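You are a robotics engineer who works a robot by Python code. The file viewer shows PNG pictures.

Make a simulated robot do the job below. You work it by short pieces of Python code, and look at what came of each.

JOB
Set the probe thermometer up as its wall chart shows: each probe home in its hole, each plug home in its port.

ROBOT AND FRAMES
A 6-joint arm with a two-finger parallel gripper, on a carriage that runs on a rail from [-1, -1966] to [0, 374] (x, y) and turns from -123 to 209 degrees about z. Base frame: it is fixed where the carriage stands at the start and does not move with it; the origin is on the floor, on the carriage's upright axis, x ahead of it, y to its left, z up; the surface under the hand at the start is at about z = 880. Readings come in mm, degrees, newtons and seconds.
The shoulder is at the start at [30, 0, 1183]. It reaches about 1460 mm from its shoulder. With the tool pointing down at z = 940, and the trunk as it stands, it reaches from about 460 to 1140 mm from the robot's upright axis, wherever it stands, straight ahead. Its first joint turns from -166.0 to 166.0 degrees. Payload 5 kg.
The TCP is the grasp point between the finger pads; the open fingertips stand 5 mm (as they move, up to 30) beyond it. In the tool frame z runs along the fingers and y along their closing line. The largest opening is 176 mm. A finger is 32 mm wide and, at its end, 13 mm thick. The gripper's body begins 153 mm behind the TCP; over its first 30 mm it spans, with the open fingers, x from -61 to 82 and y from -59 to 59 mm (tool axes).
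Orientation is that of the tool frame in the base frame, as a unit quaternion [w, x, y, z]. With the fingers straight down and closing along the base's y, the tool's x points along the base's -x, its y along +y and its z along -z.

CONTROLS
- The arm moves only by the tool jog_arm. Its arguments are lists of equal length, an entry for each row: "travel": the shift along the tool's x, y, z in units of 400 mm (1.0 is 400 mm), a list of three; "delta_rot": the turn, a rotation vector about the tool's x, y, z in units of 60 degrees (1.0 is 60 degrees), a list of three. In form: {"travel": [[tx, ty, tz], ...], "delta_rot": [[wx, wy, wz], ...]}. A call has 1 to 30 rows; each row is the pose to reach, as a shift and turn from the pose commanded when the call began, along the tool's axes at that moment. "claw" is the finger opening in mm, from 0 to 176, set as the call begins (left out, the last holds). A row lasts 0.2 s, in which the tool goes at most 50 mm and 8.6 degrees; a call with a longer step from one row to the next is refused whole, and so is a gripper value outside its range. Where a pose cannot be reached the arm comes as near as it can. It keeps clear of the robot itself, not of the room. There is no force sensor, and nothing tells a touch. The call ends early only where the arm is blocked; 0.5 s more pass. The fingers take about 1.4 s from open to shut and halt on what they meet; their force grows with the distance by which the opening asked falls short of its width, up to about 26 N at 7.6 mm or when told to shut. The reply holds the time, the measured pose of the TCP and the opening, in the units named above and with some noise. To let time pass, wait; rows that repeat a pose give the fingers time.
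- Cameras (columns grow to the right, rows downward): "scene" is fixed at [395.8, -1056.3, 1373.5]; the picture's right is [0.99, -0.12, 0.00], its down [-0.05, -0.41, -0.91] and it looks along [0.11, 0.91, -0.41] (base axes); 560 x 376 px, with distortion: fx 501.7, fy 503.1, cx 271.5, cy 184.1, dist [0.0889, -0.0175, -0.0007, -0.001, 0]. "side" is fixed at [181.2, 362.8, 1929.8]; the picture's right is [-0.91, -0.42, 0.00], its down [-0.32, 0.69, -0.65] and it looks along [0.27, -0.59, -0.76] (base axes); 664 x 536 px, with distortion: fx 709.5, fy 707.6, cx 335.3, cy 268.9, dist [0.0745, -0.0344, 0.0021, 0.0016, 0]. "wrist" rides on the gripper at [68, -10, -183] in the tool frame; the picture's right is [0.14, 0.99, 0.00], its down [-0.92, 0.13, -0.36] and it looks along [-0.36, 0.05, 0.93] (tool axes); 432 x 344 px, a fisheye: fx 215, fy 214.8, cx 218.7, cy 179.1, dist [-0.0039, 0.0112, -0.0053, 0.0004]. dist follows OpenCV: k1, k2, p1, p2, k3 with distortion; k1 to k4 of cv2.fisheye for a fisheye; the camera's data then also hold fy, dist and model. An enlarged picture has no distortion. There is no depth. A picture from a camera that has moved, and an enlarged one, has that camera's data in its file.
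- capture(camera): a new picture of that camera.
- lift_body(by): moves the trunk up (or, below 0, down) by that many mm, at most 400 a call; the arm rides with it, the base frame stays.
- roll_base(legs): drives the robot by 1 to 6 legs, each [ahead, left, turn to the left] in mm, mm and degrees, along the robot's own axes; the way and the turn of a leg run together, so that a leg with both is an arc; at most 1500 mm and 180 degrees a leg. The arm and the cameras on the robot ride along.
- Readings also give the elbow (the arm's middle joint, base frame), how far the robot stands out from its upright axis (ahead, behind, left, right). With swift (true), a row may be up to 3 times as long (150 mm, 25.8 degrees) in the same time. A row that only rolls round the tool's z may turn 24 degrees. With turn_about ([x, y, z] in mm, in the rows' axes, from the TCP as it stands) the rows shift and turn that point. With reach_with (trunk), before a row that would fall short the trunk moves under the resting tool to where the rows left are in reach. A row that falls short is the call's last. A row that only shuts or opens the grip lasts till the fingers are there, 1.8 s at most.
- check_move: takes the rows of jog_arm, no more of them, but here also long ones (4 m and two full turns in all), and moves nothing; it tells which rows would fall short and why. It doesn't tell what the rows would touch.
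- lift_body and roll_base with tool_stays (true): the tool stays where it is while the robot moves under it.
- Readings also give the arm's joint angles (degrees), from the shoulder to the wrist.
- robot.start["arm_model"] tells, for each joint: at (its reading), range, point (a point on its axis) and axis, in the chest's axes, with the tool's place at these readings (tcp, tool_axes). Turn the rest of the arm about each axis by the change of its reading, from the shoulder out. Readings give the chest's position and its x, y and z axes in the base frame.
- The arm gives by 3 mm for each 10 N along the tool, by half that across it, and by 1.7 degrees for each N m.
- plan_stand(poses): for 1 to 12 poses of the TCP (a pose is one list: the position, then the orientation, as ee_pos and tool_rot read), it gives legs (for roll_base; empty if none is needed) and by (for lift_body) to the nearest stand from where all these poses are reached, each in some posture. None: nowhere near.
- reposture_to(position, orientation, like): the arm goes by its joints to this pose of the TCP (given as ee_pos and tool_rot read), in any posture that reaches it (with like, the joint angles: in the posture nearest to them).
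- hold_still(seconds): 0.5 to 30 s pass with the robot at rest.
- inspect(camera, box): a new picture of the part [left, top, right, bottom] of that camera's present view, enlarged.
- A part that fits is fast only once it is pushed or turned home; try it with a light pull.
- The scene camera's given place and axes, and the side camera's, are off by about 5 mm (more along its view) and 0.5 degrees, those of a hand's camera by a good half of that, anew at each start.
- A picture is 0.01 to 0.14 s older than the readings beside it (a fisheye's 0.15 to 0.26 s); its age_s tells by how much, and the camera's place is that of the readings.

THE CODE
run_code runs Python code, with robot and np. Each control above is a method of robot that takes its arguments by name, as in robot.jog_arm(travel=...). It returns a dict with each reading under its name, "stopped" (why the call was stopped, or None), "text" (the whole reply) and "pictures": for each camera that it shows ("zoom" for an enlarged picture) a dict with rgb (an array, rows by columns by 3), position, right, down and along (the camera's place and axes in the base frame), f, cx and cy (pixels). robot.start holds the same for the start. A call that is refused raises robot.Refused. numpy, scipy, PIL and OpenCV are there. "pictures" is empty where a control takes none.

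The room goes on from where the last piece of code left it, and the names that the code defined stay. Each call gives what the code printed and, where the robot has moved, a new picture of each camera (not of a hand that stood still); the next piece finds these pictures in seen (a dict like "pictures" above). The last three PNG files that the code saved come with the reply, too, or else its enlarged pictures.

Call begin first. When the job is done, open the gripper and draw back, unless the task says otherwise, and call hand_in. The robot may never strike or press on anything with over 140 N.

Request:
begin()

```text
The code runs in /workdir/runs/start0.
time_s: 0.0
ee_pos: [432.1, -527.7, 1172.4]
tool_rot: [0.0, 0.0, 1.0, 0.0]
gripper_width: 175.8
joint angles: [52.7, 21.0, 0.0, 109.1, 0.0, 49.9, -52.7]
elbow: [196.6, -221.7, 1774.7]
trunk travel left (down, up): [-150.0, 200.0]
robot x, y, heading: [-1.3, -0.5, 0.1]
stands out: [502.0, 247.0, 604.0, 2196.0]
chest position: [-0.8, -1.0, 1182.2]
chest axes: [[1.0, 0.0, 0.0], [0.0, 1.0, 0.0], [0.0, 0.0, 1.0]]
at 0 s; pictures: scene, wrist, side
```

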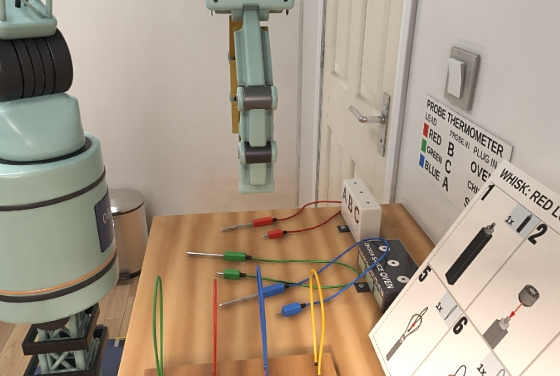

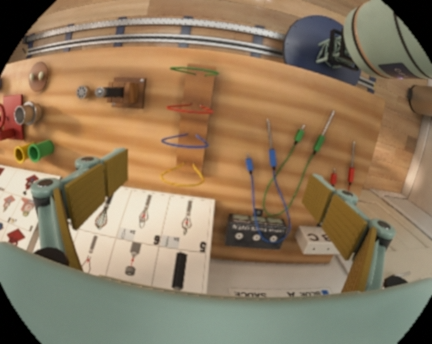

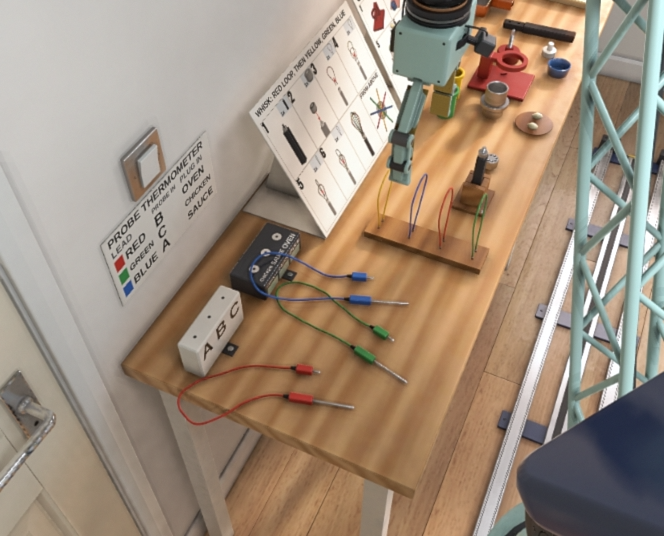

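```python
print(robot.start.keys())
print(robot.start['arm_model'])
for k,v in robot.start['pictures'].items():
    print(k,{a:b for a,b in v.items() if a!='rgb'})
r1=robot.inspect(camera='side',box=[90,120,240,310])
r2=robot.inspect(camera='side',box=[160,200,330,390])
r3=robot.inspect(camera='side',box=[260,250,430,430])
print(r1['text'])
```

```text
dict_keys(['stopped', 'text', 'time_s', 'ee_pos', 'tool_rot', 'gripper_width', 'joint angles', 'elbow', 'trunk travel left (down, up)', 'robot x, y, heading', 'stands out', 'chest position', 'chest axes', 'pictures', 'arm_model'])
{'at': [52.67, 21.01, 0.0, 109.1, -0.01, 49.89, -52.67], 'range': [[-164.0, 164.0], [-84.0, 118.0], [0.0, 0.0], [2.0, 147.0], [-164.0, 164.0], [-115.0, 115.0], [-172.0, 172.0]], 'point': [[30.0, 0.0, -178.0], [30.0, 0.0, 0.0], [72.4, -55.6, 181.9], [196.7, -218.6, 590.3], [284.1, -333.2, 527.7], [432.5, -527.7, 321.6], [432.5, -527.7, 251.6]], 'axis': [[0.0, 0.0, -1.0], [0.7951, 0.6064, 0.0], [0.0, 0.0, 0.0], [0.7951, 0.6064, 0.0], [0.4638, -0.6081, -0.6443], [0.7951, 0.6065, -0.0001], [0.0, -0.0001, -1.0]], 'slides': [False, False, False, False, False, False, False], 'tcp': [432.5, -527.7, -11.4], 'tool_axes': [[-1.0, -0.0001, 0.0], [-0.0001, 1.0, -0.0001], [0.0, -0.0001, -1.0]]}
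scene {'position': array([  395.8, -1056.3,  1373.5]), 'right': array([ 0.9925, -0.1224,  0.    ]), 'down': array([-0.0502, -0.407 , -0.9121]), 'along': array([ 0.1116,  0.9052, -0.4101]), 'f': 501.7, 'cx': 271.5, 'cy': 184.1, 'fy': 503.1, 'dist': array([ 0.0889, -0.0175, -0.0007, -0.001 ,  0.    ]), 'model': 'radial', 'age_s': 0.085}
wrist {'position': array([ 363.6, -537.5, 1355.8]), 'right': array([-0.1378,  0.9905, -0.001 ]), 'down': array([0.9231, 0.1287, 0.3624]), 'along': array([ 0.359 ,  0.0489, -0.932 ]), 'f': 215.0, 'cx': 218.7, 'cy': 179.1, 'fy': 214.8, 'dist': array([-0.0039,  0.0112, -0.0053,  0.0004]), 'model': 'fisheye', 'age_s': 0.204}
side {'position': array([ 181.2,  362.8, 1929.8]), 'right': array([-0.909 , -0.4168,  0.    ]), 'down': array([-0.3171,  0.6916, -0.649 ]), 'along': array([ 0.2705, -0.59  , -0.7608]), 'f': 709.5, 'cx': 335.3, 'cy': 268.9, 'fy': 707.6, 'dist': array([ 0.0745, -0.0344,  0.0021,  0.0016,  0.    ]), 'model': 'radial', 'age_s': 0.069}
2.82 times; it has an f, cx and cy of its own
at 0 s; pictures: 002_zoom.png, 003_zoom.png, 004_zoom.png
```

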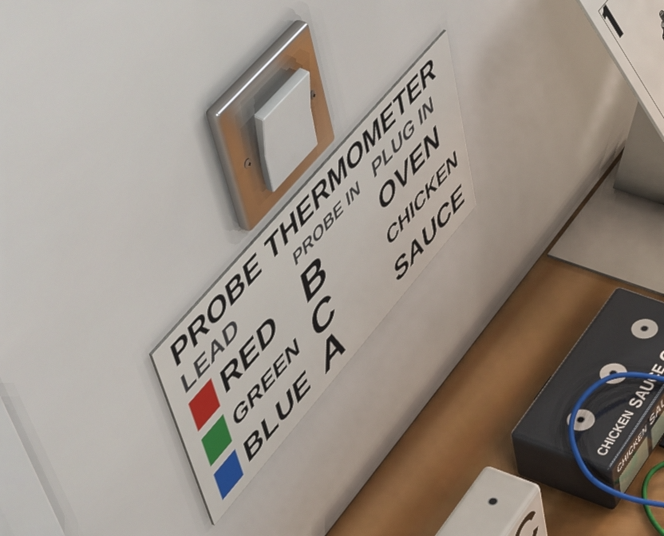

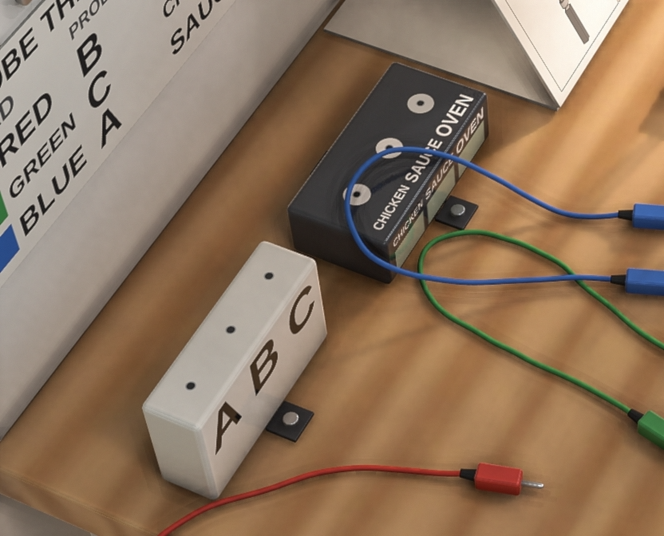

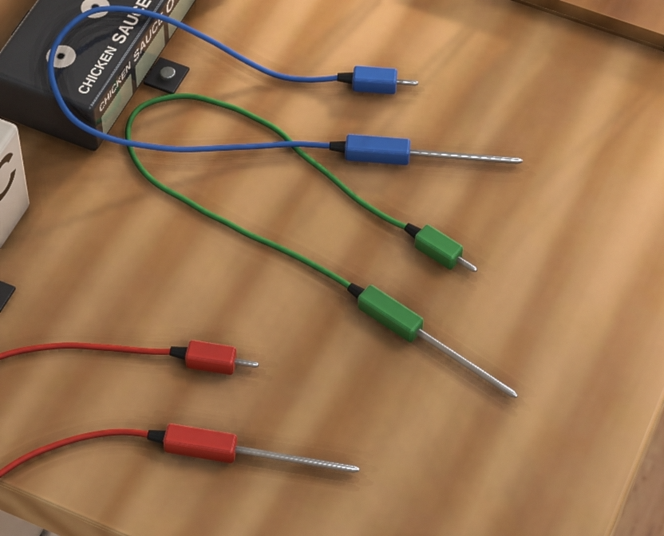

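```python
import cv2, time
from scipy.spatial.transform import Rotation as Rot
from PIL import Image, ImageDraw
def camR(p): return np.array([p['right'],p['down'],p['along']],float)
def Kmat(p): return np.array([[p['f'],0,p['cx']],[0,p.get('fy',p['f']),p['cy']],[0,0,1]],float)
def ray(p,uv):
    uv=np.array(uv,float).reshape(1,1,2)
    m=p.get('model')
    if m=='fisheye':
        n=cv2.fisheye.undistortPoints(uv,Kmat(p),np.array(p['dist'],float)).ravel()
    elif m=='radial':
        n=cv2.undistortPoints(uv,Kmat(p),np.array(p['dist'],float)).ravel()
    else:
        n=np.array([(uv[0,0,0]-p['cx'])/p['f'],(uv[0,0,1]-p['cy'])/p.get('fy',p['f'])])
    d=camR(p).T@np.array([n[0],n[1],1.]); return np.array(p['position'],float),d/np.linalg.norm(d)
def proj(p,X):
    X=np.atleast_2d(np.array(X,float)); c=(X-p['position'])@camR(p).T
    m=p.get('model')
    if m=='fisheye':
        return cv2.fisheye.projectPoints(c.reshape(-1,1,3),np.zeros(3),np.zeros(3),Kmat(p),np.array(p['dist'],float))[0].reshape(-1,2)
    if m=='radial':
        return cv2.projectPoints(c.reshape(-1,1,3),np.zeros(3),np.zeros(3),Kmat(p),np.array(p['dist'],float))[0].reshape(-1,2)
    return np.c_[p['f']*c[:,0]/c[:,2]+p['cx'],p.get('fy',p['f'])*c[:,1]/c[:,2]+p['cy']]
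def onz(p,uv,z):
    o,d=ray(p,uv); return o+d*(z-o[2])/d[2]
def tri(obs):
    A=np.zeros((3,3));b=np.zeros(3);rs=[]
    for p,uv in obs:
        o,d=ray(p,uv);M=np.eye(3)-np.outer(d,d);A+=M;b+=M@o;rs.append((o,M))
    X=np.linalg.solve(A,b); return X,[round(float(np.linalg.norm(M@(X-o))),2) for o,M in rs]
np.set_printoptions(precision=2,suppress=True,linewidth=150)
z2=r2['pictures']['zoom'];z3=r3['pictures']['zoom'];z1=r1['pictures']['zoom']
print({a:b for a,b in z2.items() if a!='rgb'})
for n,uv in dict(bp_tip=(417,82),bp_back=(353,78),bpr_tip=(522,160),bpr_front=(410,151),bpr_back=(346,147),gp_tip=(476,269),gp_back=(418,235),gpr_tip=(516,395),gpr_front=(419,329),gpr_back=(362,295),rp_tip=(258,364),rp_back=(187,354),rpr_tip=(358,468),rpr_front=(236,450),rpr_back=(165,438)).items():
    print(n,onz(z3,uv,888))
s1=robot.inspect(camera='scene',box=[320,160,430,320])['pictures']['zoom']
s2=robot.inspect(camera='scene',box=[180,195,340,325])['pictures']['zoom']
s3=robot.inspect(camera='scene',box=[410,85,530,235])['pictures']['zoom']
```

```text
{'position': array([ 181.2,  362.8, 1929.8]), 'right': array([-0.91, -0.42,  0.  ]), 'down': array([-0.32,  0.69, -0.65]), 'along': array([ 0.27, -0.59, -0.76]), 'f': 2001.9, 'cx': 585.8, 'cy': 194.8, 'age_s': 0.069}
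bp_tip [ 476.49 -455.97  888.  ]
bp_back [ 515.05 -441.95  888.  ]
bpr_tip [ 393.02 -424.96  888.  ]
bpr_front [ 458.92 -402.52  888.  ]
bpr_back [ 496.43 -388.8   888.  ]
gp_tip [ 388.77 -336.82  888.  ]
gp_back [ 429.71 -345.35  888.  ]
gpr_tip [ 336.09 -265.49  888.  ]
gpr_front [ 403.35 -283.58  888.  ]
gpr_back [ 443.04 -291.51  888.  ]
rp_tip [ 478.35 -222.96  888.  ]
rp_back [ 518.5  -211.97  888.  ]
rpr_tip [ 398.99 -185.14  888.  ]
rpr_front [ 465.41 -167.15  888.  ]
rpr_back [ 504.89 -157.44  888.  ]
at 0 s; pictures: 005_zoom.png, 006_zoom.png, 007_zoom.png
```

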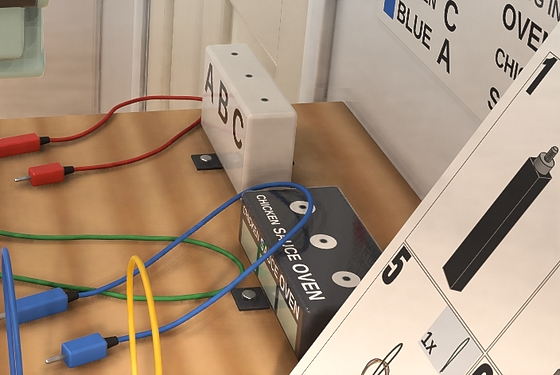

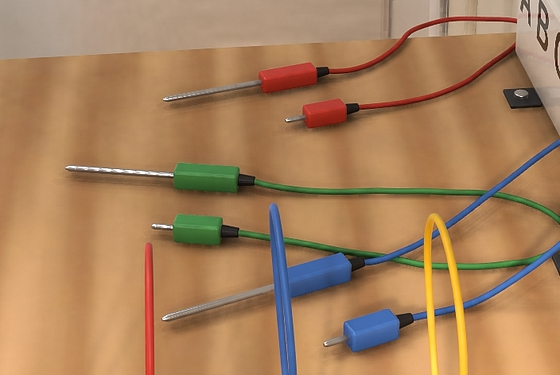

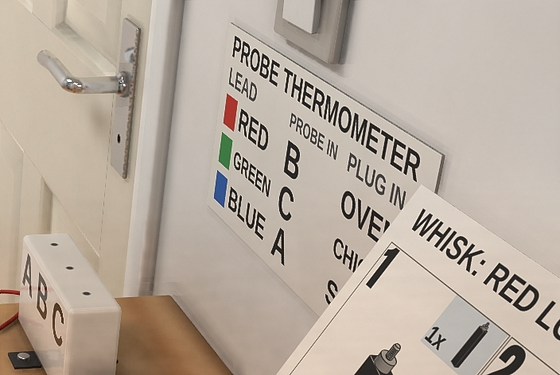

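```python
pairs=dict(A=((z2,(190.5,385.5)),(s1,(234.5,53.5))),B=((z2,(231,329.5)),(s1,(249,76))),C=((z2,(269,276)),(s1,(264,99.5))),
CH=((z2,(356.5,194)),(s1,(303,207))),SA=((z2,(389,148)),(s1,(323,241))),OV=((z2,(420.5,103.5)),(s1,(346,279))),
scr1=((z2,(291,418)),(s1,(206,158))),scr2=((z2,(458,210)),(s1,(249,294))),
bp_tip=((z3,(417,82)),(s2,(324,344))),bpr_tip=((z3,(522,160)),(s2,(163,319))),gp_tip=((z3,(476,269)),(s2,(152,227))),gpr_tip=((z3,(516,395)),(s2,(66,169))),rp_tip=((z3,(258,364)),(s2,(285,120))),rpr_tip=((z3,(358,468)),(s2,(164,100))),
bp_tail=((z3,(338,78)),(s2,(413,318))),bpr_tail=((z3,(330,146)),(s2,(365,262))),gp_tail=((z3,(406,227)),(s2,(239,232))),gpr_tail=((z3,(349,288)),(s2,(254,181))),rp_tail=((z3,(170,352)),(s2,(359,107))),rpr_tail=((z3,(148,435)),(s2,(329,70))))
P0={}
for n,o in pairs.items():
    X,e=tri(o);P0[n]=X;print(n,X,e)
```

```text
A [ 676.36 -158.13  960.02] [0.25, 0.25]
B [ 675.97 -203.38  959.95] [0.14, 0.14]
C [ 675.37 -247.9   960.51] [0.21, 0.21]
CH [ 675.2  -352.95  926.2 ] [0.46, 0.46]
SA [ 674.61 -397.48  926.4 ] [0.75, 0.75]
OV [ 674.27 -442.48  926.46] [0.84, 0.84]
scr1 [ 644.17 -203.3   885.35] [0.35, 0.35]
scr2 [ 625.17 -397.39  886.77] [0.24, 0.24]
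bp_tip [ 475.86 -455.05  889.12] [0.3, 0.3]
bpr_tip [ 393.46 -424.32  888.85] [0.61, 0.61]
gp_tip [ 389.52 -336.92  887.83] [0.71, 0.71]
gpr_tip [ 337.44 -265.97  887.06] [1.2, 1.2]
rp_tip [ 479.21 -223.33  887.44] [0.68, 0.68]
rpr_tip [ 400.47 -185.76  886.83] [1.21, 1.21]
bp_tail [ 524.56 -438.28  887.73] [0.65, 0.65]
bpr_tail [ 506.87 -385.79  887.6 ] [0.89, 0.89]
gp_tail [ 439.34 -348.03  887.73] [0.66, 0.66]
gpr_tail [ 452.84 -293.6   886.88] [0.52, 0.52]
rp_tail [ 529.94 -210.3   886.12] [1.22, 1.22]
rpr_tail [ 516.59 -156.24  886.21] [1.51, 1.51]
at 0 s; pictures: none, as the robot has not moved
```

```python
def q2R(q): return Rot.from_quat([q[1],q[2],q[3],q[0]]).as_matrix()
def R2q(R):
    q=Rot.from_matrix(R).as_quat(); return [float(q[3]),float(q[0]),float(q[1]),float(q[2])]
class S: pass
st=S(); st.p=np.array(robot.start['ee_pos'],float); st.R=q2R(robot.start['tool_rot']); st.last=robot.start
def upd(r):
    st.last=r; st.mp=np.array(r['ee_pos'],float); st.mR=q2R(r['tool_rot']); return r
upd(robot.start)
def claw(w,n=1):
    r=upd(robot.jog_arm(travel=[[0,0,0]]*n,delta_rot=[[0,0,0]]*n,claw=w)); return r
def zoom(cam,X,half,pic=None):
    p=pic or (robot.start['pictures'][cam] if cam!='wrist' else robot.capture(camera='wrist')['pictures']['wrist'])
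    H,W=p['rgb'].shape[:2]; u,v=proj(p,X)[0]; hw=half; hh=half*H/W
    u=min(max(u,hw),W-hw); v=min(max(v,hh),H-hh)
    r=robot.inspect(camera=cam,box=[int(round(u-hw)),int(round(v-hh)),int(round(u+hw)),int(round(v+hh))])
    return r['pictures']['zoom']
def save(name,*ims,scale=1):
    ims=[i['rgb'] if isinstance(i,dict) else i for i in ims]
    H=max(i.shape[0] for i in ims)
    out=np.concatenate([np.pad(i,((0,H-i.shape[0]),(0,0),(0,0))) for i in ims],1).astype(np.uint8)
    if scale!=1: out=cv2.resize(out,None,fx=scale,fy=scale,interpolation=cv2.INTER_CUBIC)
    Image.fromarray(out).save(name+'.png')
def mark(p,Xs,col=(255,0,255),r=4):
    im=(p['rgb'] if 'im' not in p else p['im']).copy()
    for u,v in proj(p,Xs):
        cv2.circle(im,(int(round(u*16)),int(round(v*16))),r*16,col,1,cv2.LINE_AA,4)
    return im
out=[]
Z={}
for w in (50,16):
    r=claw(w); print(r['text'])
    a=zoom('scene',st.mp,47); b=zoom('side',st.mp,56); Z[w]=(a,b)
    pts=[st.mp+[0,0,-d] for d in (0,10,20,30)]
    save(f'g{w}',mark(a,pts),mark(b,pts))
```

```text
time_s: 1.4
ee_pos: [431.8, -527.9, 1172.3]
tool_rot: [0.0, 0.0, 1.0, 0.0]
gripper_width: 49.8
joint angles: [52.7, 21.0, 0.0, 109.1, 0.0, 49.9, -52.7]
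elbow: [196.6, -221.7, 1774.7]
joints allow a turn about the tool's z of: [220.0, -120.0]
trunk travel left (down, up): [-150.0, 200.0]
robot x, y, heading: [-1.3, -0.5, 0.1]
stands out: [502.0, 247.0, 604.0, 2196.0]
chest position: [-0.8, -1.0, 1182.2]
chest axes: [[1.0, 0.0, 0.0], [0.0, 1.0, 0.0], [0.0, 0.0, 1.0]]
time_s: 1.9
ee_pos: [431.8, -527.9, 1172.3]
tool_rot: [0.0, 0.0, 1.0, 0.0]
gripper_width: 15.5
joint angles: [52.7, 21.0, 0.0, 109.1, 0.0, 49.9, -52.7]
elbow: [196.6, -221.7, 1774.7]
joints allow a turn about the tool's z of: [220.0, -120.0]
trunk travel left (down, up): [-150.0, 200.0]
robot x, y, heading: [-1.3, -0.5, 0.1]
stands out: [502.0, 247.0, 604.0, 2196.0]
chest position: [-0.8, -1.0, 1182.2]
chest axes: [[1.0, 0.0, 0.0], [0.0, 1.0, 0.0], [0.0, 0.0, 1.0]]
at 2 s; pictures: scene, wrist, side, g50.png, g16.png
```

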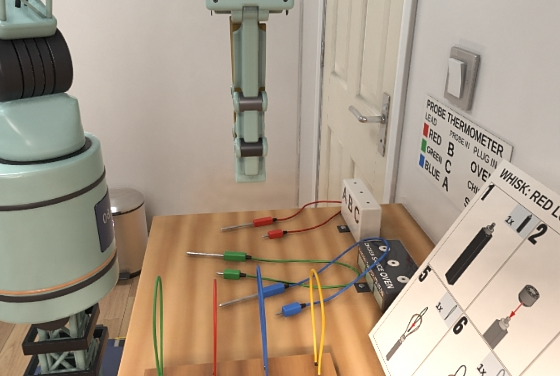

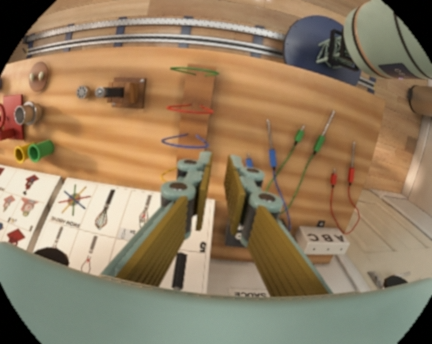

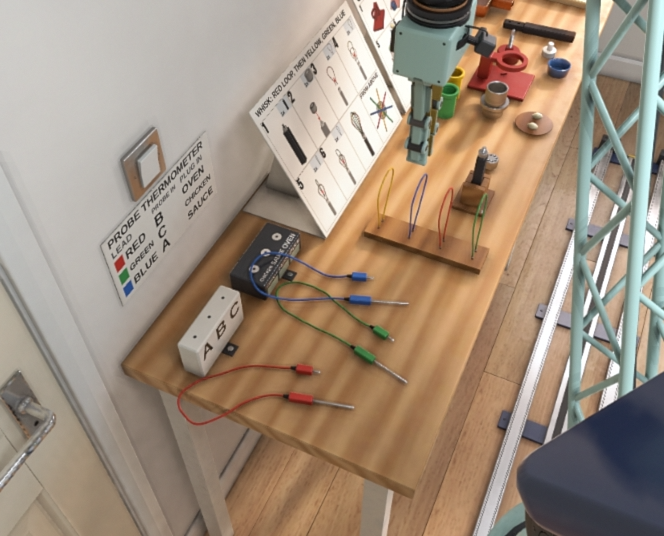

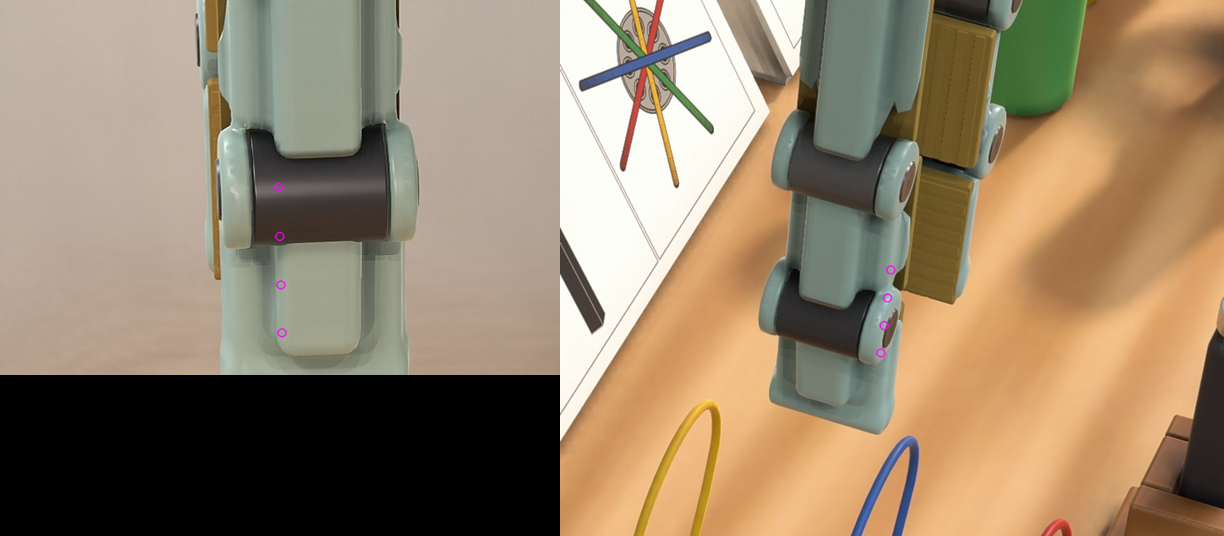

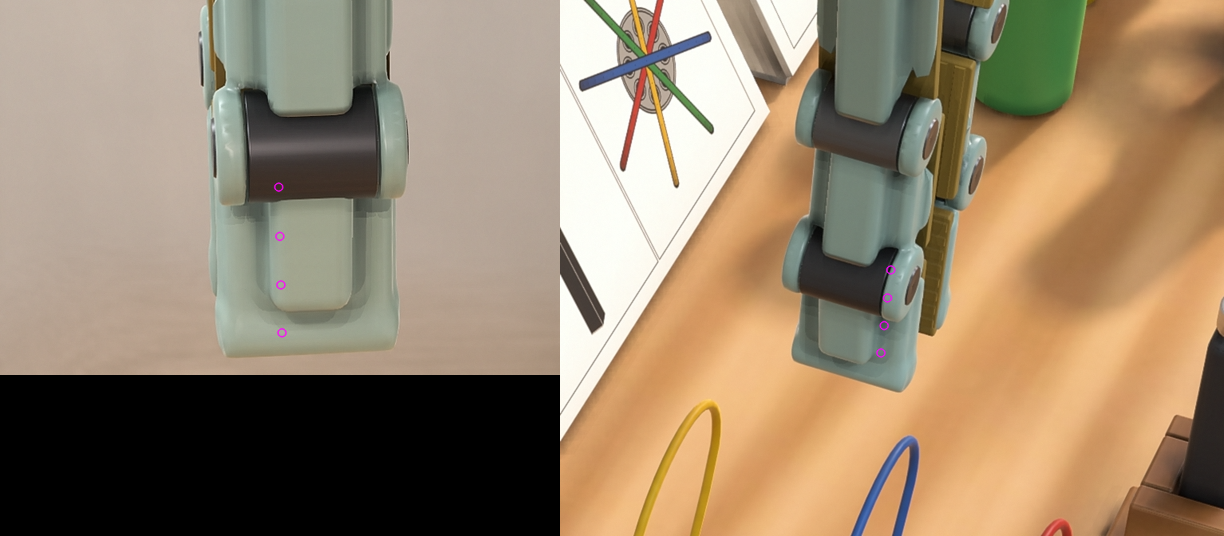

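```python
print(st.last['ee_pos'],st.last['tool_rot'])
R0=np.array([[-1,0,0],[0,1,0],[0,0,-1.]])
def Ry(a): return Rot.from_euler('y',a,degrees=True).as_matrix()
def Rz(a): return Rot.from_euler('z',a,degrees=True).as_matrix()
def Rx(a): return Rot.from_euler('x',a,degrees=True).as_matrix()
def ori(pitch=0,yaw=0):
    # pitch>0: fingers point toward +x (wall); pitch<0: fingers point toward -x
    return Rz(yaw)@Ry(-pitch)@R0
print(ori(60)[:,2])
def rows_for(wps,p0,Rs,step,astep):
    T=[];D=[];pc,Rc=p0,Rs
    for p,R in wps:
        p=np.array(p,float); rv=Rot.from_matrix(Rc.T@R).as_rotvec()
        n=max(1,int(np.ceil(max(np.linalg.norm(p-pc)/step,np.degrees(np.linalg.norm(rv))/astep))))
        for i in range(1,n+1):
            T.append(pc+(p-pc)*i/n); D.append(Rc@Rot.from_rotvec(rv*i/n).as_matrix())
        pc,Rc=p,R
    return T,D
def rel(T,D,p0,Rs):
    return [[float(x) for x in Rs.T@(t-p0)/400] for t in T],[[float(x) for x in np.degrees(Rot.from_matrix(Rs.T@d).as_rotvec())/60] for d in D]
def check(wps):
    T,D=rows_for(wps,st.p,st.R,1e4,170); t,d=rel(T,D,st.p,st.R)
    r=robot.check_move(travel=t,delta_rot=d); print(r['text']); return r
def go(wps,step=30,astep=6,w=None,quiet=False,hold=0):
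    T,D=rows_for(wps,st.p,st.R,step,astep)
    T+= [T[-1]]*hold; D+=[D[-1]]*hold
    for i in range(0,len(T),30):
        t,d=rel(T[i:i+30],D[i:i+30],st.p,st.R)
        kw={} if w is None else dict(claw=w)
        r=upd(robot.jog_arm(travel=t,delta_rot=d,**kw))
        st.p,st.R=T[i:i+30][-1],D[i:i+30][-1]
        e=st.mp-st.p; ea=np.degrees(Rot.from_matrix(st.mR@st.R.T).as_rotvec())
        if r['stopped'] or np.linalg.norm(e)>8 or np.linalg.norm(ea)>3:
            print('!!',r['stopped'],r['text']); 
            if r['stopped']: st.p,st.R=st.mp.copy(),st.mR.copy()
            raise RuntimeError('move off: %s %s'%(e,ea))
    if not quiet: print('at',st.mp,'err',e,'aerr',ea,'w',r['gripper_width'],'j',r['joint angles'])
    return r
def move(p,R=None,**k): return go([(p,st.R if R is None else R)],**k)
check([([480,-300,1120],ori(0)),([560,-300,1100],ori(30)),([675,-160,1120],ori(70)),([675,-160,985],ori(70)),([675,-440,1000],ori(70)),([655,-440,955],ori(70)),([490,-160,912],ori(-20)),([420,-290,912],ori(-20,-10)),([500,-450,912],ori(-20,20))])
move([480,-300,1150],ori(0),w=60)
```

```text
[431.8, -527.9, 1172.3] [0.0, 0.0, 1.0, 0.0]
[ 0.87  0.   -0.5 ]
would fall short: row 3, 4, 5, 6, 7 (row 3: joint 3 at its end (1 is at the shoulder); short by 104.0 mm and 23.0 degrees; another posture of the arm reaches the last pose; with reach_with the robot looks for a place from which the rows are in reach)
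at [ 481.  -301.8 1149. ] err [ 1.  -1.8 -1. ] aerr [-0.57  0.23  0.  ] w 60.4 j [33.3, 13.5, 0.0, 124.9, -1.0, 41.3, -32.7]
at 4 s; pictures: scene, wrist, side
```

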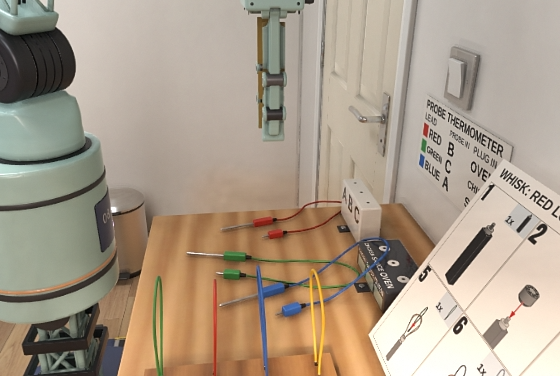

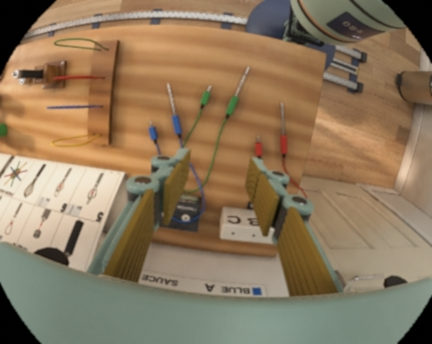

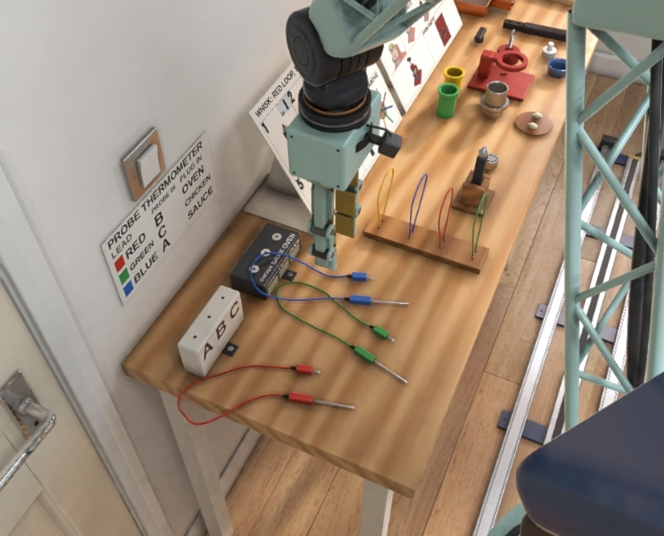

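```python
r=upd(robot.hold_still(seconds=0.5)); print(r['ee_pos'],r['tool_rot'])
r=upd(robot.roll_base(legs=[[0,210,0]],tool_stays=True)); print(r['text'],r['tool_rot'])
st.p,st.R=st.mp.copy(),st.mR.copy()
check([([480,-300,1120],ori(0)),([560,-300,1100],ori(30)),([675,-160,1120],ori(70)),([675,-160,985],ori(70)),([675,-440,1000],ori(70)),([655,-440,955],ori(70)),([490,-160,912],ori(-20)),([420,-290,912],ori(-20,-10)),([500,-450,912],ori(-20,20))])
```

```text
[481.0, -301.8, 1149.5] [0.0, 0.0, 1.0, 0.0]
time_s: 9.3
ee_pos: [480.7, -304.9, 1148.4]
tool_rot: [0.0, 0.001, 1.0, 0.0]
gripper_width: 60.4
joint angles: [48.6, 23.5, 0.0, 108.0, 0.0, 48.5, -48.7]
elbow: [230.1, -16.8, 1759.8]
trunk travel left (down, up): [-150.0, 200.0]
robot x, y, heading: [1.1, 207.3, 0.1]
stands out: [552.0, 247.0, 395.0, 2405.0]
chest position: [0.0, 208.0, 1182.8]
chest axes: [[1.0, -0.0016, 0.0], [0.0016, 1.0, 0.0002], [0.0, -0.0002, 1.0]] [0.0, 0.001, 1.0, 0.0]
would fall short: row 3, 4, 5 (row 3: joint 6 at its end (1 is at the shoulder); short by 8.0 mm and 2.0 degrees; another posture of the arm reaches the last pose; with reach_with the robot looks for a place from which the rows are in reach)
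at 9 s; pictures: scene, wrist, side
```

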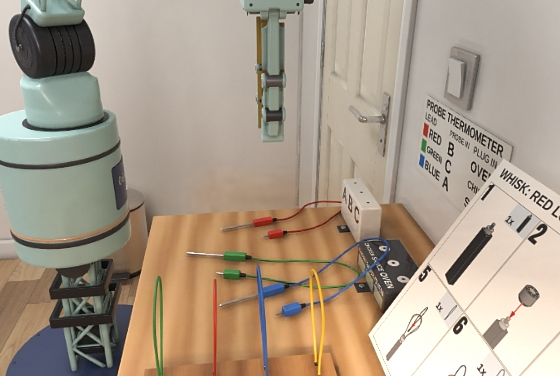

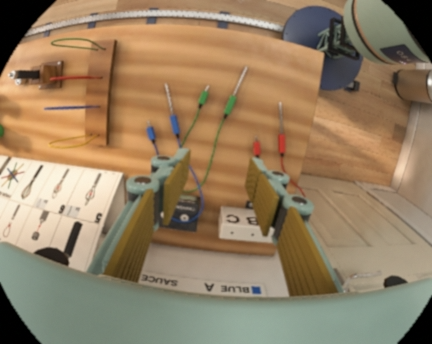

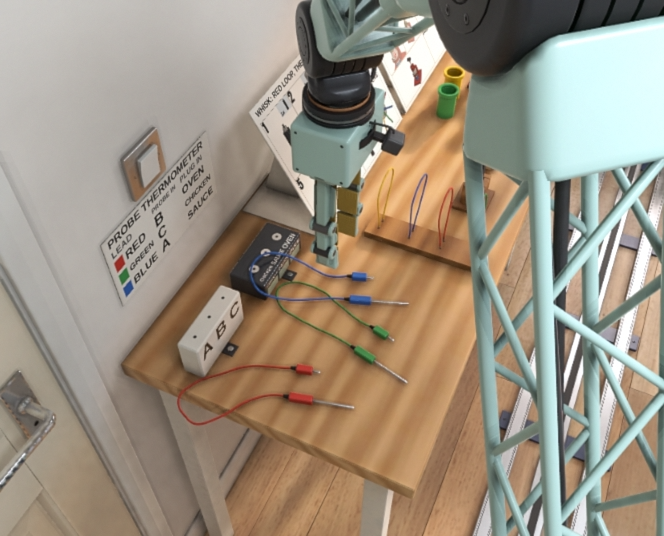

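```python
from scipy.optimize import least_squares
am=robot.start['arm_model']; AT=np.array(am['at']); AX=np.array(am['axis']); PT=np.array(am['point']); RG=np.array(am['range'])
def fk(j,chest=None,all=False):
    R=np.eye(3);t=np.zeros(3);pts=[]
    for i in range(7):
        pts.append(R@PT[i]+t)
        if i==2: continue
        Ri=Rot.from_rotvec(AX[i]/np.linalg.norm(AX[i])*np.radians(j[i]-AT[i])).as_matrix()
        t=t+R@(PT[i]-Ri@PT[i]); R=R@Ri
    c=np.array(st.last['chest position'] if chest is None else chest,float); C=np.array(st.last['chest axes']).T
    p=C@(R@np.array(am['tcp'])+t)+c; Rt=C@R@np.array(am['tool_axes']).T
    if all: return p,Rt,[C@q+c for q in pts]
    return p,Rt
print(fk(st.last['joint angles']))
def ik(p,R,j0,chest=None):
    def f(x):
        j=np.insert(x,2,0); a,B=fk(j,chest); return np.r_[a-p,300*Rot.from_matrix(B@R.T).as_rotvec()]
    s=least_squares(f,np.delete(j0,2)); return np.insert(s.x,2,0),np.linalg.norm(s.fun)
def trace(wps,chest=None,j0=None,p0=None,Rs=None):
    j=np.array(st.last['joint angles'] if j0 is None else j0,float); pc=st.p if p0 is None else p0; Rc=st.R if Rs is None else Rs
    for p,R in wps:
        T,D=rows_for([(p,R)],pc,Rc,40,6); mx=0; m5=999
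        for t,d in zip(T,D):
            jn,e=ik(t,d,j,chest); mx=max(mx,np.abs(jn-j).max()); j=jn; m5=min(m5,abs(j[5]))
        pc,Rc=np.array(p,float),R
        bad=[i for i in (0,1,3,4,5,6) if not RG[i,0]<=j[i]<=RG[i,1]]
        print(np.array(p),np.round(j),'step',round(mx),'min j5',round(m5),'BAD' if bad else '',bad or '')
    return j
for pit in (60,70):
  for ch in ([0,208,1183],[0,208,1383],[0,100,1383],[0,-700,1183],[0,-700,1383]):
    print(pit,ch)
    trace([([480,-300,1120],ori(0)),([560,-300,1100],ori(30)),([650,-160,1100],ori(pit)),([650,-160,990],ori(pit)),([650,-440,1000],ori(pit)),([650,-440,955],ori(pit))],chest=ch)
```

```text
(array([ 480.56, -304.6 , 1149.45]), array([[-1., -0.,  0.],
       [-0.,  1.,  0.],
       [-0.,  0., -1.]]))
60 [0, 208, 1183]
[ 480 -300 1120] [ 48.  25.   0. 110.  -0.  45. -48.] step 3 min j5 45  
[ 560 -300 1100] [  54.   25.    0.  120.   58.   29. -105.] step 16 min j5 29  
[ 650 -160 1100] [  48.   30.    0.  139.  127.   53. -170.] step 19 min j5 29  
[ 650 -160  990] [  48.   43.    0.  140.  133.   62. -183.] step 5 min j5 56 BAD [6]
[ 650 -440 1000] [  63.   48.    0.  110.  103.   52. -155.] step 4 min j5 52  
[ 650 -440  955] [  63.   51.    0.  110.  106.   53. -159.] step 2 min j5 53  
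60 [0, 208, 1383]
[ 480 -300 1120] [ 48.  39.   0. 117.  -0.  25. -48.] step 24 min j5 25  
[ 560 -300 1100] [  54.   42.    0.  124.  101.   24. -152.] step 28 min j5 16  
[ 650 -160 1100] [  48.   53.    0.  139.  136.   68. -189.] step 14 min j5 31 BAD [6]
[ 650 -160  990] [  48.   65.    0.  134.  138.   74. -195.] step 4 min j5 70 BAD [6]
[ 650 -440 1000] [  63.   64.    0.  106.  112.   56. -170.] step 4 min j5 56  
[ 650 -440  955] [  63.   68.    0.  104.  113.   57. -172.] step 2 min j5 56  
60 [0, 100, 1383]
[ 480 -300 1120] [ 42.  35.   0. 126.  -0.  18. -42.] step 30 min j5 18  
[ 560 -300 1100] [  48.   40.    0.  135.  124.   27. -171.] step 40 min j5 10  
[ 650 -160 1100] [  38.   55.    0.  147.  147.   78. -194.] step 11 min j5 36 BAD [3, 6]
[ 650 -160  990] [  38.   68.    0.  142.  148.   85. -198.] step 5 min j5 81 BAD [6]
[ 650 -440 1000] [  58.   63.    0.  118.  122.   61. -181.] step 4 min j5 61 BAD [6]
[ 650 -440  955] [  58.   67.    0.  116.  123.   62. -183.] step 2 min j5 61 BAD [6]
60 [0, -700, 1183]
[ 480 -300 1120] [-42.  20.   0. 120.  -0.  41.  42.] step 90 min j5 41  
[ 560 -300 1100] [-48.  21.   0. 130. -70.  23. 112.] step 22 min j5 23  
[ 650 -160 1100] [ -59.   36.    0.  122. -107.   51.  155.] step 15 min j5 27  
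[ 650 -160  990] [ -59.   45.    0.  123. -115.   54.  168.] step 4 min j5 52  
[ 650 -440 1000] [ -38.   42.    0.  149. -145.   69.  187.] step 4 min j5 55 BAD [3, 6]
[ 650 -440  955] [ -38.   48.    0.  149. -146.   73.  191.] step 3 min j5 71 BAD [3, 6]
60 [0, -700, 1383]
[ 480 -300 1120] [-42.  35.   0. 126.  -0.  18.  42.] step 90 min j5 18  
[ 560 -300 1100] [ -48.   40.    0.  135. -124.   27.  171.] step 40 min j5 10  
[ 650 -160 1100] [ -59.   54.    0.  122. -119.   58.  175.] step 6 min j5 33 BAD [6]
[ 650 -160  990] [ -59.   64.    0.  118. -122.   61.  182.] step 3 min j5 59 BAD [6]
[ 650 -440 1000] [ -38.   67.    0.  143. -148.   84.  198.] step 4 min j5 63 BAD [6]
[ 650 -440  955] [ -38.   72.    0.  140. -148.   86.  199.] step 2 min j5 85 BAD [6]
70 [0, 208, 1183]
[ 480 -300 1120] [ 48.  25.   0. 110.  -0.  45. -48.] step 3 min j5 45  
[ 560 -300 1100] [  54.   25.    0.  120.   58.   29. -105.] step 16 min j5 29  
[ 650 -160 1100] [  50.   36.    0.  142.  129.   69. -178.] step 17 min j5 29 BAD [6]
[ 650 -160  990] [  50.   49.    0.  141.  132.   77. -188.] step 4 min j5 72 BAD [6]
[ 650 -440 1000] [  65.   52.    0.  111.  109.   64. -163.] step 4 min j5 64  
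[ 650 -440  955] [  65.   55.    0.  111.  110.   65. -166.] step 2 min j5 64  
70 [0, 208, 1383]
[ 480 -300 1120] [ 48.  39.   0. 117.  -0.  25. -48.] step 24 min j5 25  
[ 560 -300 1100] [  54.   42.    0.  124.  101.   24. -152.] step 28 min j5 16  
[ 650 -160 1100] [  50.   59.    0.  139.  133.   82. -194.] step 13 min j5 31 BAD [6]
[ 650 -160  990] [  50.   71.    0.  133.  134.   86. -198.] step 4 min j5 84 BAD [6]
[ 650 -440 1000] [  65.   69.    0.  105.  113.   67. -174.] step 4 min j5 67 BAD [6]
[ 650 -440  955] [  65.   73.    0.  103.  114.   68. -175.] step 2 min j5 68 BAD [6]
70 [0, 100, 1383]
[ 480 -300 1120] [ 42.  35.   0. 126.  -0.  18. -42.] step 30 min j5 18  
[ 560 -300 1100] [  48.   40.    0.  135.  124.   27. -171.] step 40 min j5 10  
[ 650 -160 1100] [  40.   62.    0.  147.  143.   93. -199.] step 10 min j5 35 BAD [3, 6]
[ 650 -160  990] [  40.   74.    0.  141.  142.   98. -202.] step 4 min j5 95 BAD [6]
[ 650 -440 1000] [  60.   68.    0.  117.  121.   73. -185.] step 4 min j5 73 BAD [6]
[ 650 -440  955] [  60.   72.    0.  115.  122.   73. -186.] step 2 min j5 73 BAD [6]
70 [0, -700, 1183]
[ 480 -300 1120] [-42.  20.   0. 120.  -0.  41.  42.] step 90 min j5 41  
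[ 560 -300 1100] [-48.  21.   0. 130. -70.  23. 112.] step 22 min j5 23  
[ 650 -160 1100] [ -60.   40.    0.  124. -113.   63.  165.] step 16 min j5 27  
[ 650 -160  990] [ -60.   50.    0.  124. -117.   67.  174.] step 4 min j5 64 BAD [6]
[ 650 -440 1000] [ -40.   49.    0.  151. -142.   86.  193.] step 4 min j5 68 BAD [3, 6]
[ 650 -440  955] [ -40.   55.    0.  150. -143.   90.  196.] step 3 min j5 88 BAD [3, 6]
70 [0, -700, 1383]
[ 480 -300 1120] [-42.  35.   0. 126.  -0.  18.  42.] step 90 min j5 18  
[ 560 -300 1100] [ -48.   40.    0.  135. -124.   27.  171.] step 40 min j5 10  
[ 650 -160 1100] [ -60.   58.    0.  122. -120.   70.  180.] step 7 min j5 33 BAD [6]
[ 650 -160  990] [ -60.   69.    0.  117. -121.   73.  185.] step 3 min j5 71 BAD [6]
[ 650 -440 1000] [ -40.   73.    0.  142. -142.   98.  202.] step 4 min j5 75 BAD [6]
[ 650 -440  955] [ -40.   78.    0.  138. -142.   99.  203.] step 2 min j5 98 BAD [6]
at 9 s; pictures: none, as the robot has not moved
```

```python
sd=robot.start['pictures']['side']; sc=robot.start['pictures']['scene']
for uv in [(412,495),(122,364),(243,212),(505,262),(328,236),(483,268),(365,232)]: print(uv,onz(sd,uv,880))
print('loops',tri([(sd,(389,169)),(sc,(314,269))]),tri([(sd,(425,174)),(sc,(258,266))]),tri([(sd,(451,188)),(sc,(215,279))]),tri([(sd,(486,193)),(sc,(158,276))]))
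print('whisk chart',tri([(sd,(250,113)),(sc,(501,159))]),tri([(sd,(326,236)),(sc,(368,335))]))
print('wall chart',tri([(sd,(100,245)),(sc,(428,93))]))
for pit in (60,70):
  for ch in ([0,208,1043],[0,300,1043],[0,360,1043]):
    print(pit,ch)
    trace([([480,-300,1120],ori(0)),([560,-300,1100],ori(30)),([650,-160,1100],ori(pit)),([650,-160,990],ori(pit)),([650,-440,1000],ori(pit)),([650,-440,955],ori(pit)),([500,-450,1000],ori(-20,20)),([500,-450,912],ori(-20,20)),([500,-160,912],ori(-20,20))],chest=ch)
```

```text
(412, 495) [260.56 -89.06 880.  ]
(122, 364) [800.41 -99.84 880.  ]
(243, 212) [ 794.76 -513.34  880.  ]
(505, 262) [ 260.97 -605.66  880.  ]
(328, 236) [ 604.5 -525.   880. ]
(483, 268) [ 295.14 -572.93  880.  ]
(365, 232) [ 540.78 -566.48  880.  ]
loops (array([ 504.15, -581.8 , 1050.21]), [1.02, 1.02]) (array([ 437.87, -585.12, 1060.99]), [0.93, 0.93]) (array([ 388.13, -584.11, 1047.09]), [2.61, 2.61]) (array([ 326.28, -585.43, 1057.61]), [3.53, 3.53])
whisk chart (array([ 748.09, -512.35, 1146.28]), [2.04, 2.04]) (array([ 601.63, -514.46,  889.51]), [2.49, 2.49])
wall chart (array([ 806.96, -149.61, 1135.06]), [0.78, 0.78])
60 [0, 208, 1043]
[ 480 -300 1120] [ 48.  18.   0. 101.  -0.  61. -48.] step 12 min j5 61  
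[ 560 -300 1100] [ 54.  17.   0. 112.  40.  39. -83.] step 11 min j5 39  
[ 650 -160 1100] [  48.   16.    0.  134.  112.   44. -148.] step 16 min j5 35  
[ 650 -160  990] [  48.   27.    0.  139.  124.   51. -166.] step 7 min j5 46  
[ 650 -440 1000] [  63.   37.    0.  109.   94.   51. -140.] step 4 min j5 50  
[ 650 -440  955] [  63.   40.    0.  110.   97.   51. -145.] step 3 min j5 51  
[ 500 -450 1000] [ 47.  37.   0.  86. -20.  66. -57.] step 11 min j5 38  
[ 500 -450  912] [ 47.  41.   0.  90. -22.  59. -54.] step 3 min j5 59  
[ 500 -160  912] [ 30.  30.   0. 116. -20.  50. -35.] step 4 min j5 50  
60 [0, 300, 1043]
[ 480 -300 1120] [ 53.  24.   0.  92.  -0.  64. -53.] step 16 min j5 64  
[ 560 -300 1100] [ 59.  23.   0. 103.  38.  44. -84.] step 10 min j5 44  
[ 650 -160 1100] [  54.   21.    0.  126.  102.   46. -142.] step 14 min j5 40  
[ 650 -160  990] [  54.   30.    0.  130.  113.   50. -159.] step 6 min j5 47  
[ 650 -440 1000] [  66.   42.    0.   97.   86.   52. -131.] step 5 min j5 50  
[ 650 -440  955] [  66.   45.    0.   98.   89.   52. -136.] step 2 min j5 52  
[ 500 -450 1000] [ 51.  43.   0.  74. -20.  71. -63.] step 10 min j5 44  
[ 500 -450  912] [ 51.  47.   0.  78. -21.  64. -60.] step 2 min j5 64  
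[ 500 -160  912] [ 36.  33.   0. 109. -21.  52. -41.] step 5 min j5 52  
60 [0, 360, 1043]
[ 480 -300 1120] [ 56.  28.   0.  84.  -0.  67. -56.] step 24 min j5 67  
[ 560 -300 1100] [ 61.  27.   0.  96.  36.  48. -84.] step 9 min j5 48  
[ 650 -160 1100] [  57.   24.    0.  120.   96.   47. -137.] step 13 min j5 43  
[ 650 -160  990] [  57.   32.    0.  124.  107.   50. -153.] step 6 min j5 48  
[ 650 -440 1000] [  67.   46.    0.   88.   81.   54. -125.] step 5 min j5 50  
[ 650 -440  955] [  67.   49.    0.   89.   84.   54. -130.] step 2 min j5 54  
[ 500 -450 1000] [ 53.  48.   0.  64. -20.  75. -67.] step 9 min j5 48  
[ 500 -450  912] [ 53.  51.   0.  69. -21.  68. -64.] step 2 min j5 68  
[ 500 -160  912] [ 40.  35.   0. 104. -22.  53. -45.] step 6 min j5 53  
70 [0, 208, 1043]
[ 480 -300 1120] [ 48.  18.   0. 101.  -0.  61. -48.] step 12 min j5 61  
[ 560 -300 1100] [ 54.  17.   0. 112.  40.  39. -83.] step 11 min j5 39  
[ 650 -160 1100] [  50.   20.    0.  139.  121.   58. -161.] step 14 min j5 36  
[ 650 -160  990] [  50.   32.    0.  142.  128.   66. -175.] step 5 min j5 60 BAD [6]
[ 650 -440 1000] [  65.   40.    0.  111.  103.   61. -151.] step 4 min j5 61  
[ 650 -440  955] [  65.   44.    0.  112.  105.   62. -155.] step 2 min j5 61  
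[ 500 -450 1000] [ 47.  37.   0.  86. -20.  66. -57.] step 11 min j5 39  
[ 500 -450  912] [ 47.  41.   0.  90. -22.  59. -54.] step 3 min j5 59  
[ 500 -160  912] [ 30.  30.   0. 116. -20.  50. -35.] step 4 min j5 50  
70 [0, 300, 1043]
[ 480 -300 1120] [ 53.  24.   0.  92.  -0.  64. -53.] step 16 min j5 64  
[ 560 -300 1100] [ 59.  23.   0. 103.  38.  44. -84.] step 10 min j5 44  
[ 650 -160 1100] [  56.   24.    0.  130.  112.   58. -154.] step 12 min j5 41  
[ 650 -160  990] [  56.   35.    0.  133.  119.   63. -168.] step 5 min j5 59  
[ 650 -440 1000] [  67.   45.    0.   99.   96.   61. -142.] step 5 min j5 61  
[ 650 -440  955] [  67.   48.    0.  100.   98.   61. -146.] step 2 min j5 61  
[ 500 -450 1000] [ 51.  43.   0.  74. -20.  71. -63.] step 9 min j5 45  
[ 500 -450  912] [ 51.  47.   0.  78. -21.  64. -60.] step 2 min j5 64  
[ 500 -160  912] [ 36.  33.   0. 109. -21.  52. -41.] step 5 min j5 52  
70 [0, 360, 1043]
[ 480 -300 1120] [ 56.  28.   0.  84.  -0.  67. -56.] step 24 min j5 67  
[ 560 -300 1100] [ 61.  27.   0.  96.  36.  48. -84.] step 9 min j5 48  
[ 650 -160 1100] [  59.   27.    0.  124.  107.   58. -150.] step 11 min j5 44  
[ 650 -160  990] [  59.   36.    0.  126.  114.   62. -163.] step 5 min j5 59  
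[ 650 -440 1000] [  69.   48.    0.   91.   92.   61. -136.] step 5 min j5 61  
[ 650 -440  955] [  69.   51.    0.   91.   94.   62. -140.] step 2 min j5 61  
[ 500 -450 1000] [ 53.  48.   0.  64. -20.  75. -67.] step 9 min j5 49  
[ 500 -450  912] [ 53.  51.   0.  69. -21.  68. -64.] step 2 min j5 68  
[ 500 -160  912] [ 40.  35.   0. 104. -22.  53. -45.] step 6 min j5 53
at 9 s; pictures: none, as the robot has not moved
```

```python
r=upd(robot.roll_base(legs=[[0,90,0]],tool_stays=True)); print(r['stopped'],r['ee_pos'],r['robot x, y, heading'])
r=upd(robot.lift_body(by=-135,tool_stays=True)); print(r['text'])
st.p,st.R=st.mp.copy(),st.mR.copy()
check([([480,-300,1120],ori(0)),([560,-300,1100],ori(30)),([650,-160,1100],ori(70)),([650,-160,990],ori(70)),([650,-440,1000],ori(70)),([655,-440,955],ori(70)),([490,-160,912],ori(-20)),([420,-290,912],ori(-20,-10)),([500,-450,912],ori(-20,20))])
move([560,-290,1080],ori(15),w=130,hold=2)
```

```text
None [480.3, -304.2, 1148.9] [-1.6, 299.4, -0.1]
time_s: 14.4
ee_pos: [481.2, -303.4, 1149.3]
tool_rot: [0.0, 0.0, 1.0, 0.0]
gripper_width: 60.4
joint angles: [53.1, 23.7, 0.0, 89.6, 0.0, 66.8, -53.2]
elbow: [209.7, 58.2, 1628.1]
trunk travel left (down, up): [-15.0, 335.0]
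robot x, y, heading: [-1.6, 299.5, -0.1]
stands out: [547.0, 247.0, 347.0, 2494.0]
chest position: [0.6, 296.9, 1050.8]
chest axes: [[1.0, -0.0002, 0.0], [0.0002, 1.0, 0.0], [0.0, 0.0, 1.0]]
every row is in reach
at [ 558.5 -290.7 1079.5] err [-1.5 -0.7 -0.5] aerr [0.11 0.07 0.01] w 129.8 j [53.0, 25.2, 0.0, 97.6, 15.8, 49.2, -62.5]
at 16 s; pictures: scene, wrist, side
```

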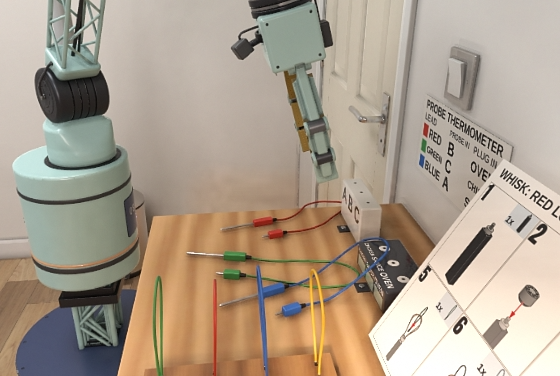

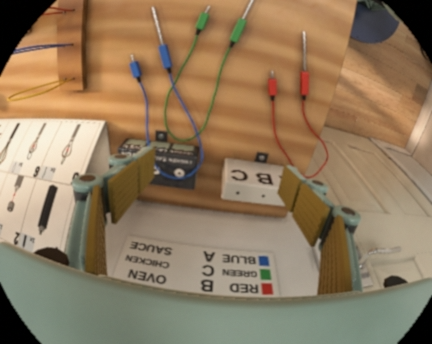

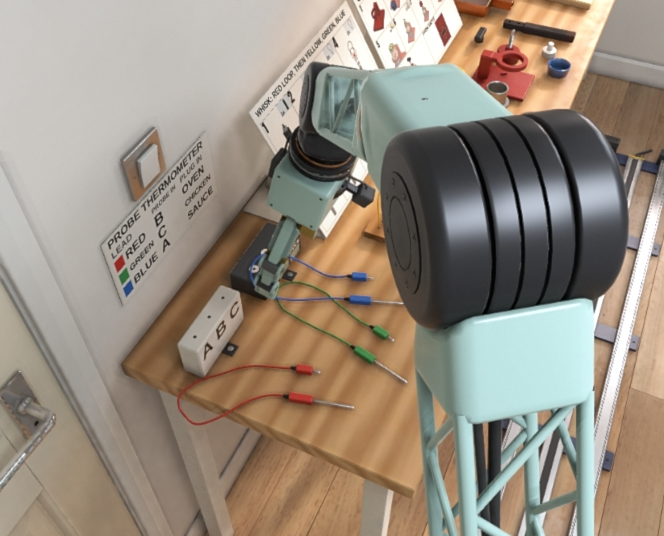

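```python
wp=seen['wrist']; print({a:b for a,b in wp.items() if a!='rgb'}); print(st.last['ee_pos'],st.last['tool_rot'])
move([600,-290,1080],ori(15),w=170,hold=2)
def wz(X,half):
    r=robot.capture(camera='wrist'); p=r['pictures']['wrist']
    z=zoom('wrist',X,half,pic=p); return z
a=wz(P0['B'],45); b=wz(P0['SA'],45)
print({k:v for k,v in a.items() if k!='rgb'})
LM=['A','B','C','CH','SA','OV','scr1','scr2']
save('c1',mark(b,[P0[k] for k in LM]),mark(a,[P0[k] for k in LM]),scale=1.5)
r=robot.inspect(camera='wrist',box=[100,215,300,300])
save('chart',r['pictures']['zoom']['rgb'][::-1,::-1],scale=2)
print(r.keys())
```

```text
{'position': array([ 446.4, -299.4, 1240.6]), 'right': array([-0.13,  0.99, -0.03]), 'down': array([0.8 , 0.13, 0.59]), 'along': array([ 0.59,  0.05, -0.81]), 'f': 215.0, 'cx': 218.7, 'cy': 179.1, 'fy': 214.8, 'dist': array([-0.  ,  0.01, -0.01,  0.  ]), 'model': 'fisheye', 'age_s': 0.194}
[558.5, -290.7, 1079.5] [0.13, 0.0, 0.992, 0.001]
at [ 599.1 -291.2 1077.9] err [-0.9 -1.2 -2.1] aerr [0.11 0.41 0.01] w 170.0 j [50.5, 27.3, 0.0, 94.1, 14.8, 50.2, -59.2]
{'position': array([ 486.2, -299.1, 1238.3]), 'right': array([-0.13,  0.99, -0.03]), 'down': array([0.8 , 0.13, 0.58]), 'along': array([ 0.58,  0.05, -0.81]), 'f': 949.9, 'cx': -19.1, 'cy': 211.5, 'age_s': 0.181}
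dict_keys(['stopped', 'text', '1.74 times; it has an f, cx and cy of its own', 'pictures'])
at 17 s; pictures: scene, wrist, side, c1.png, chart.png
```

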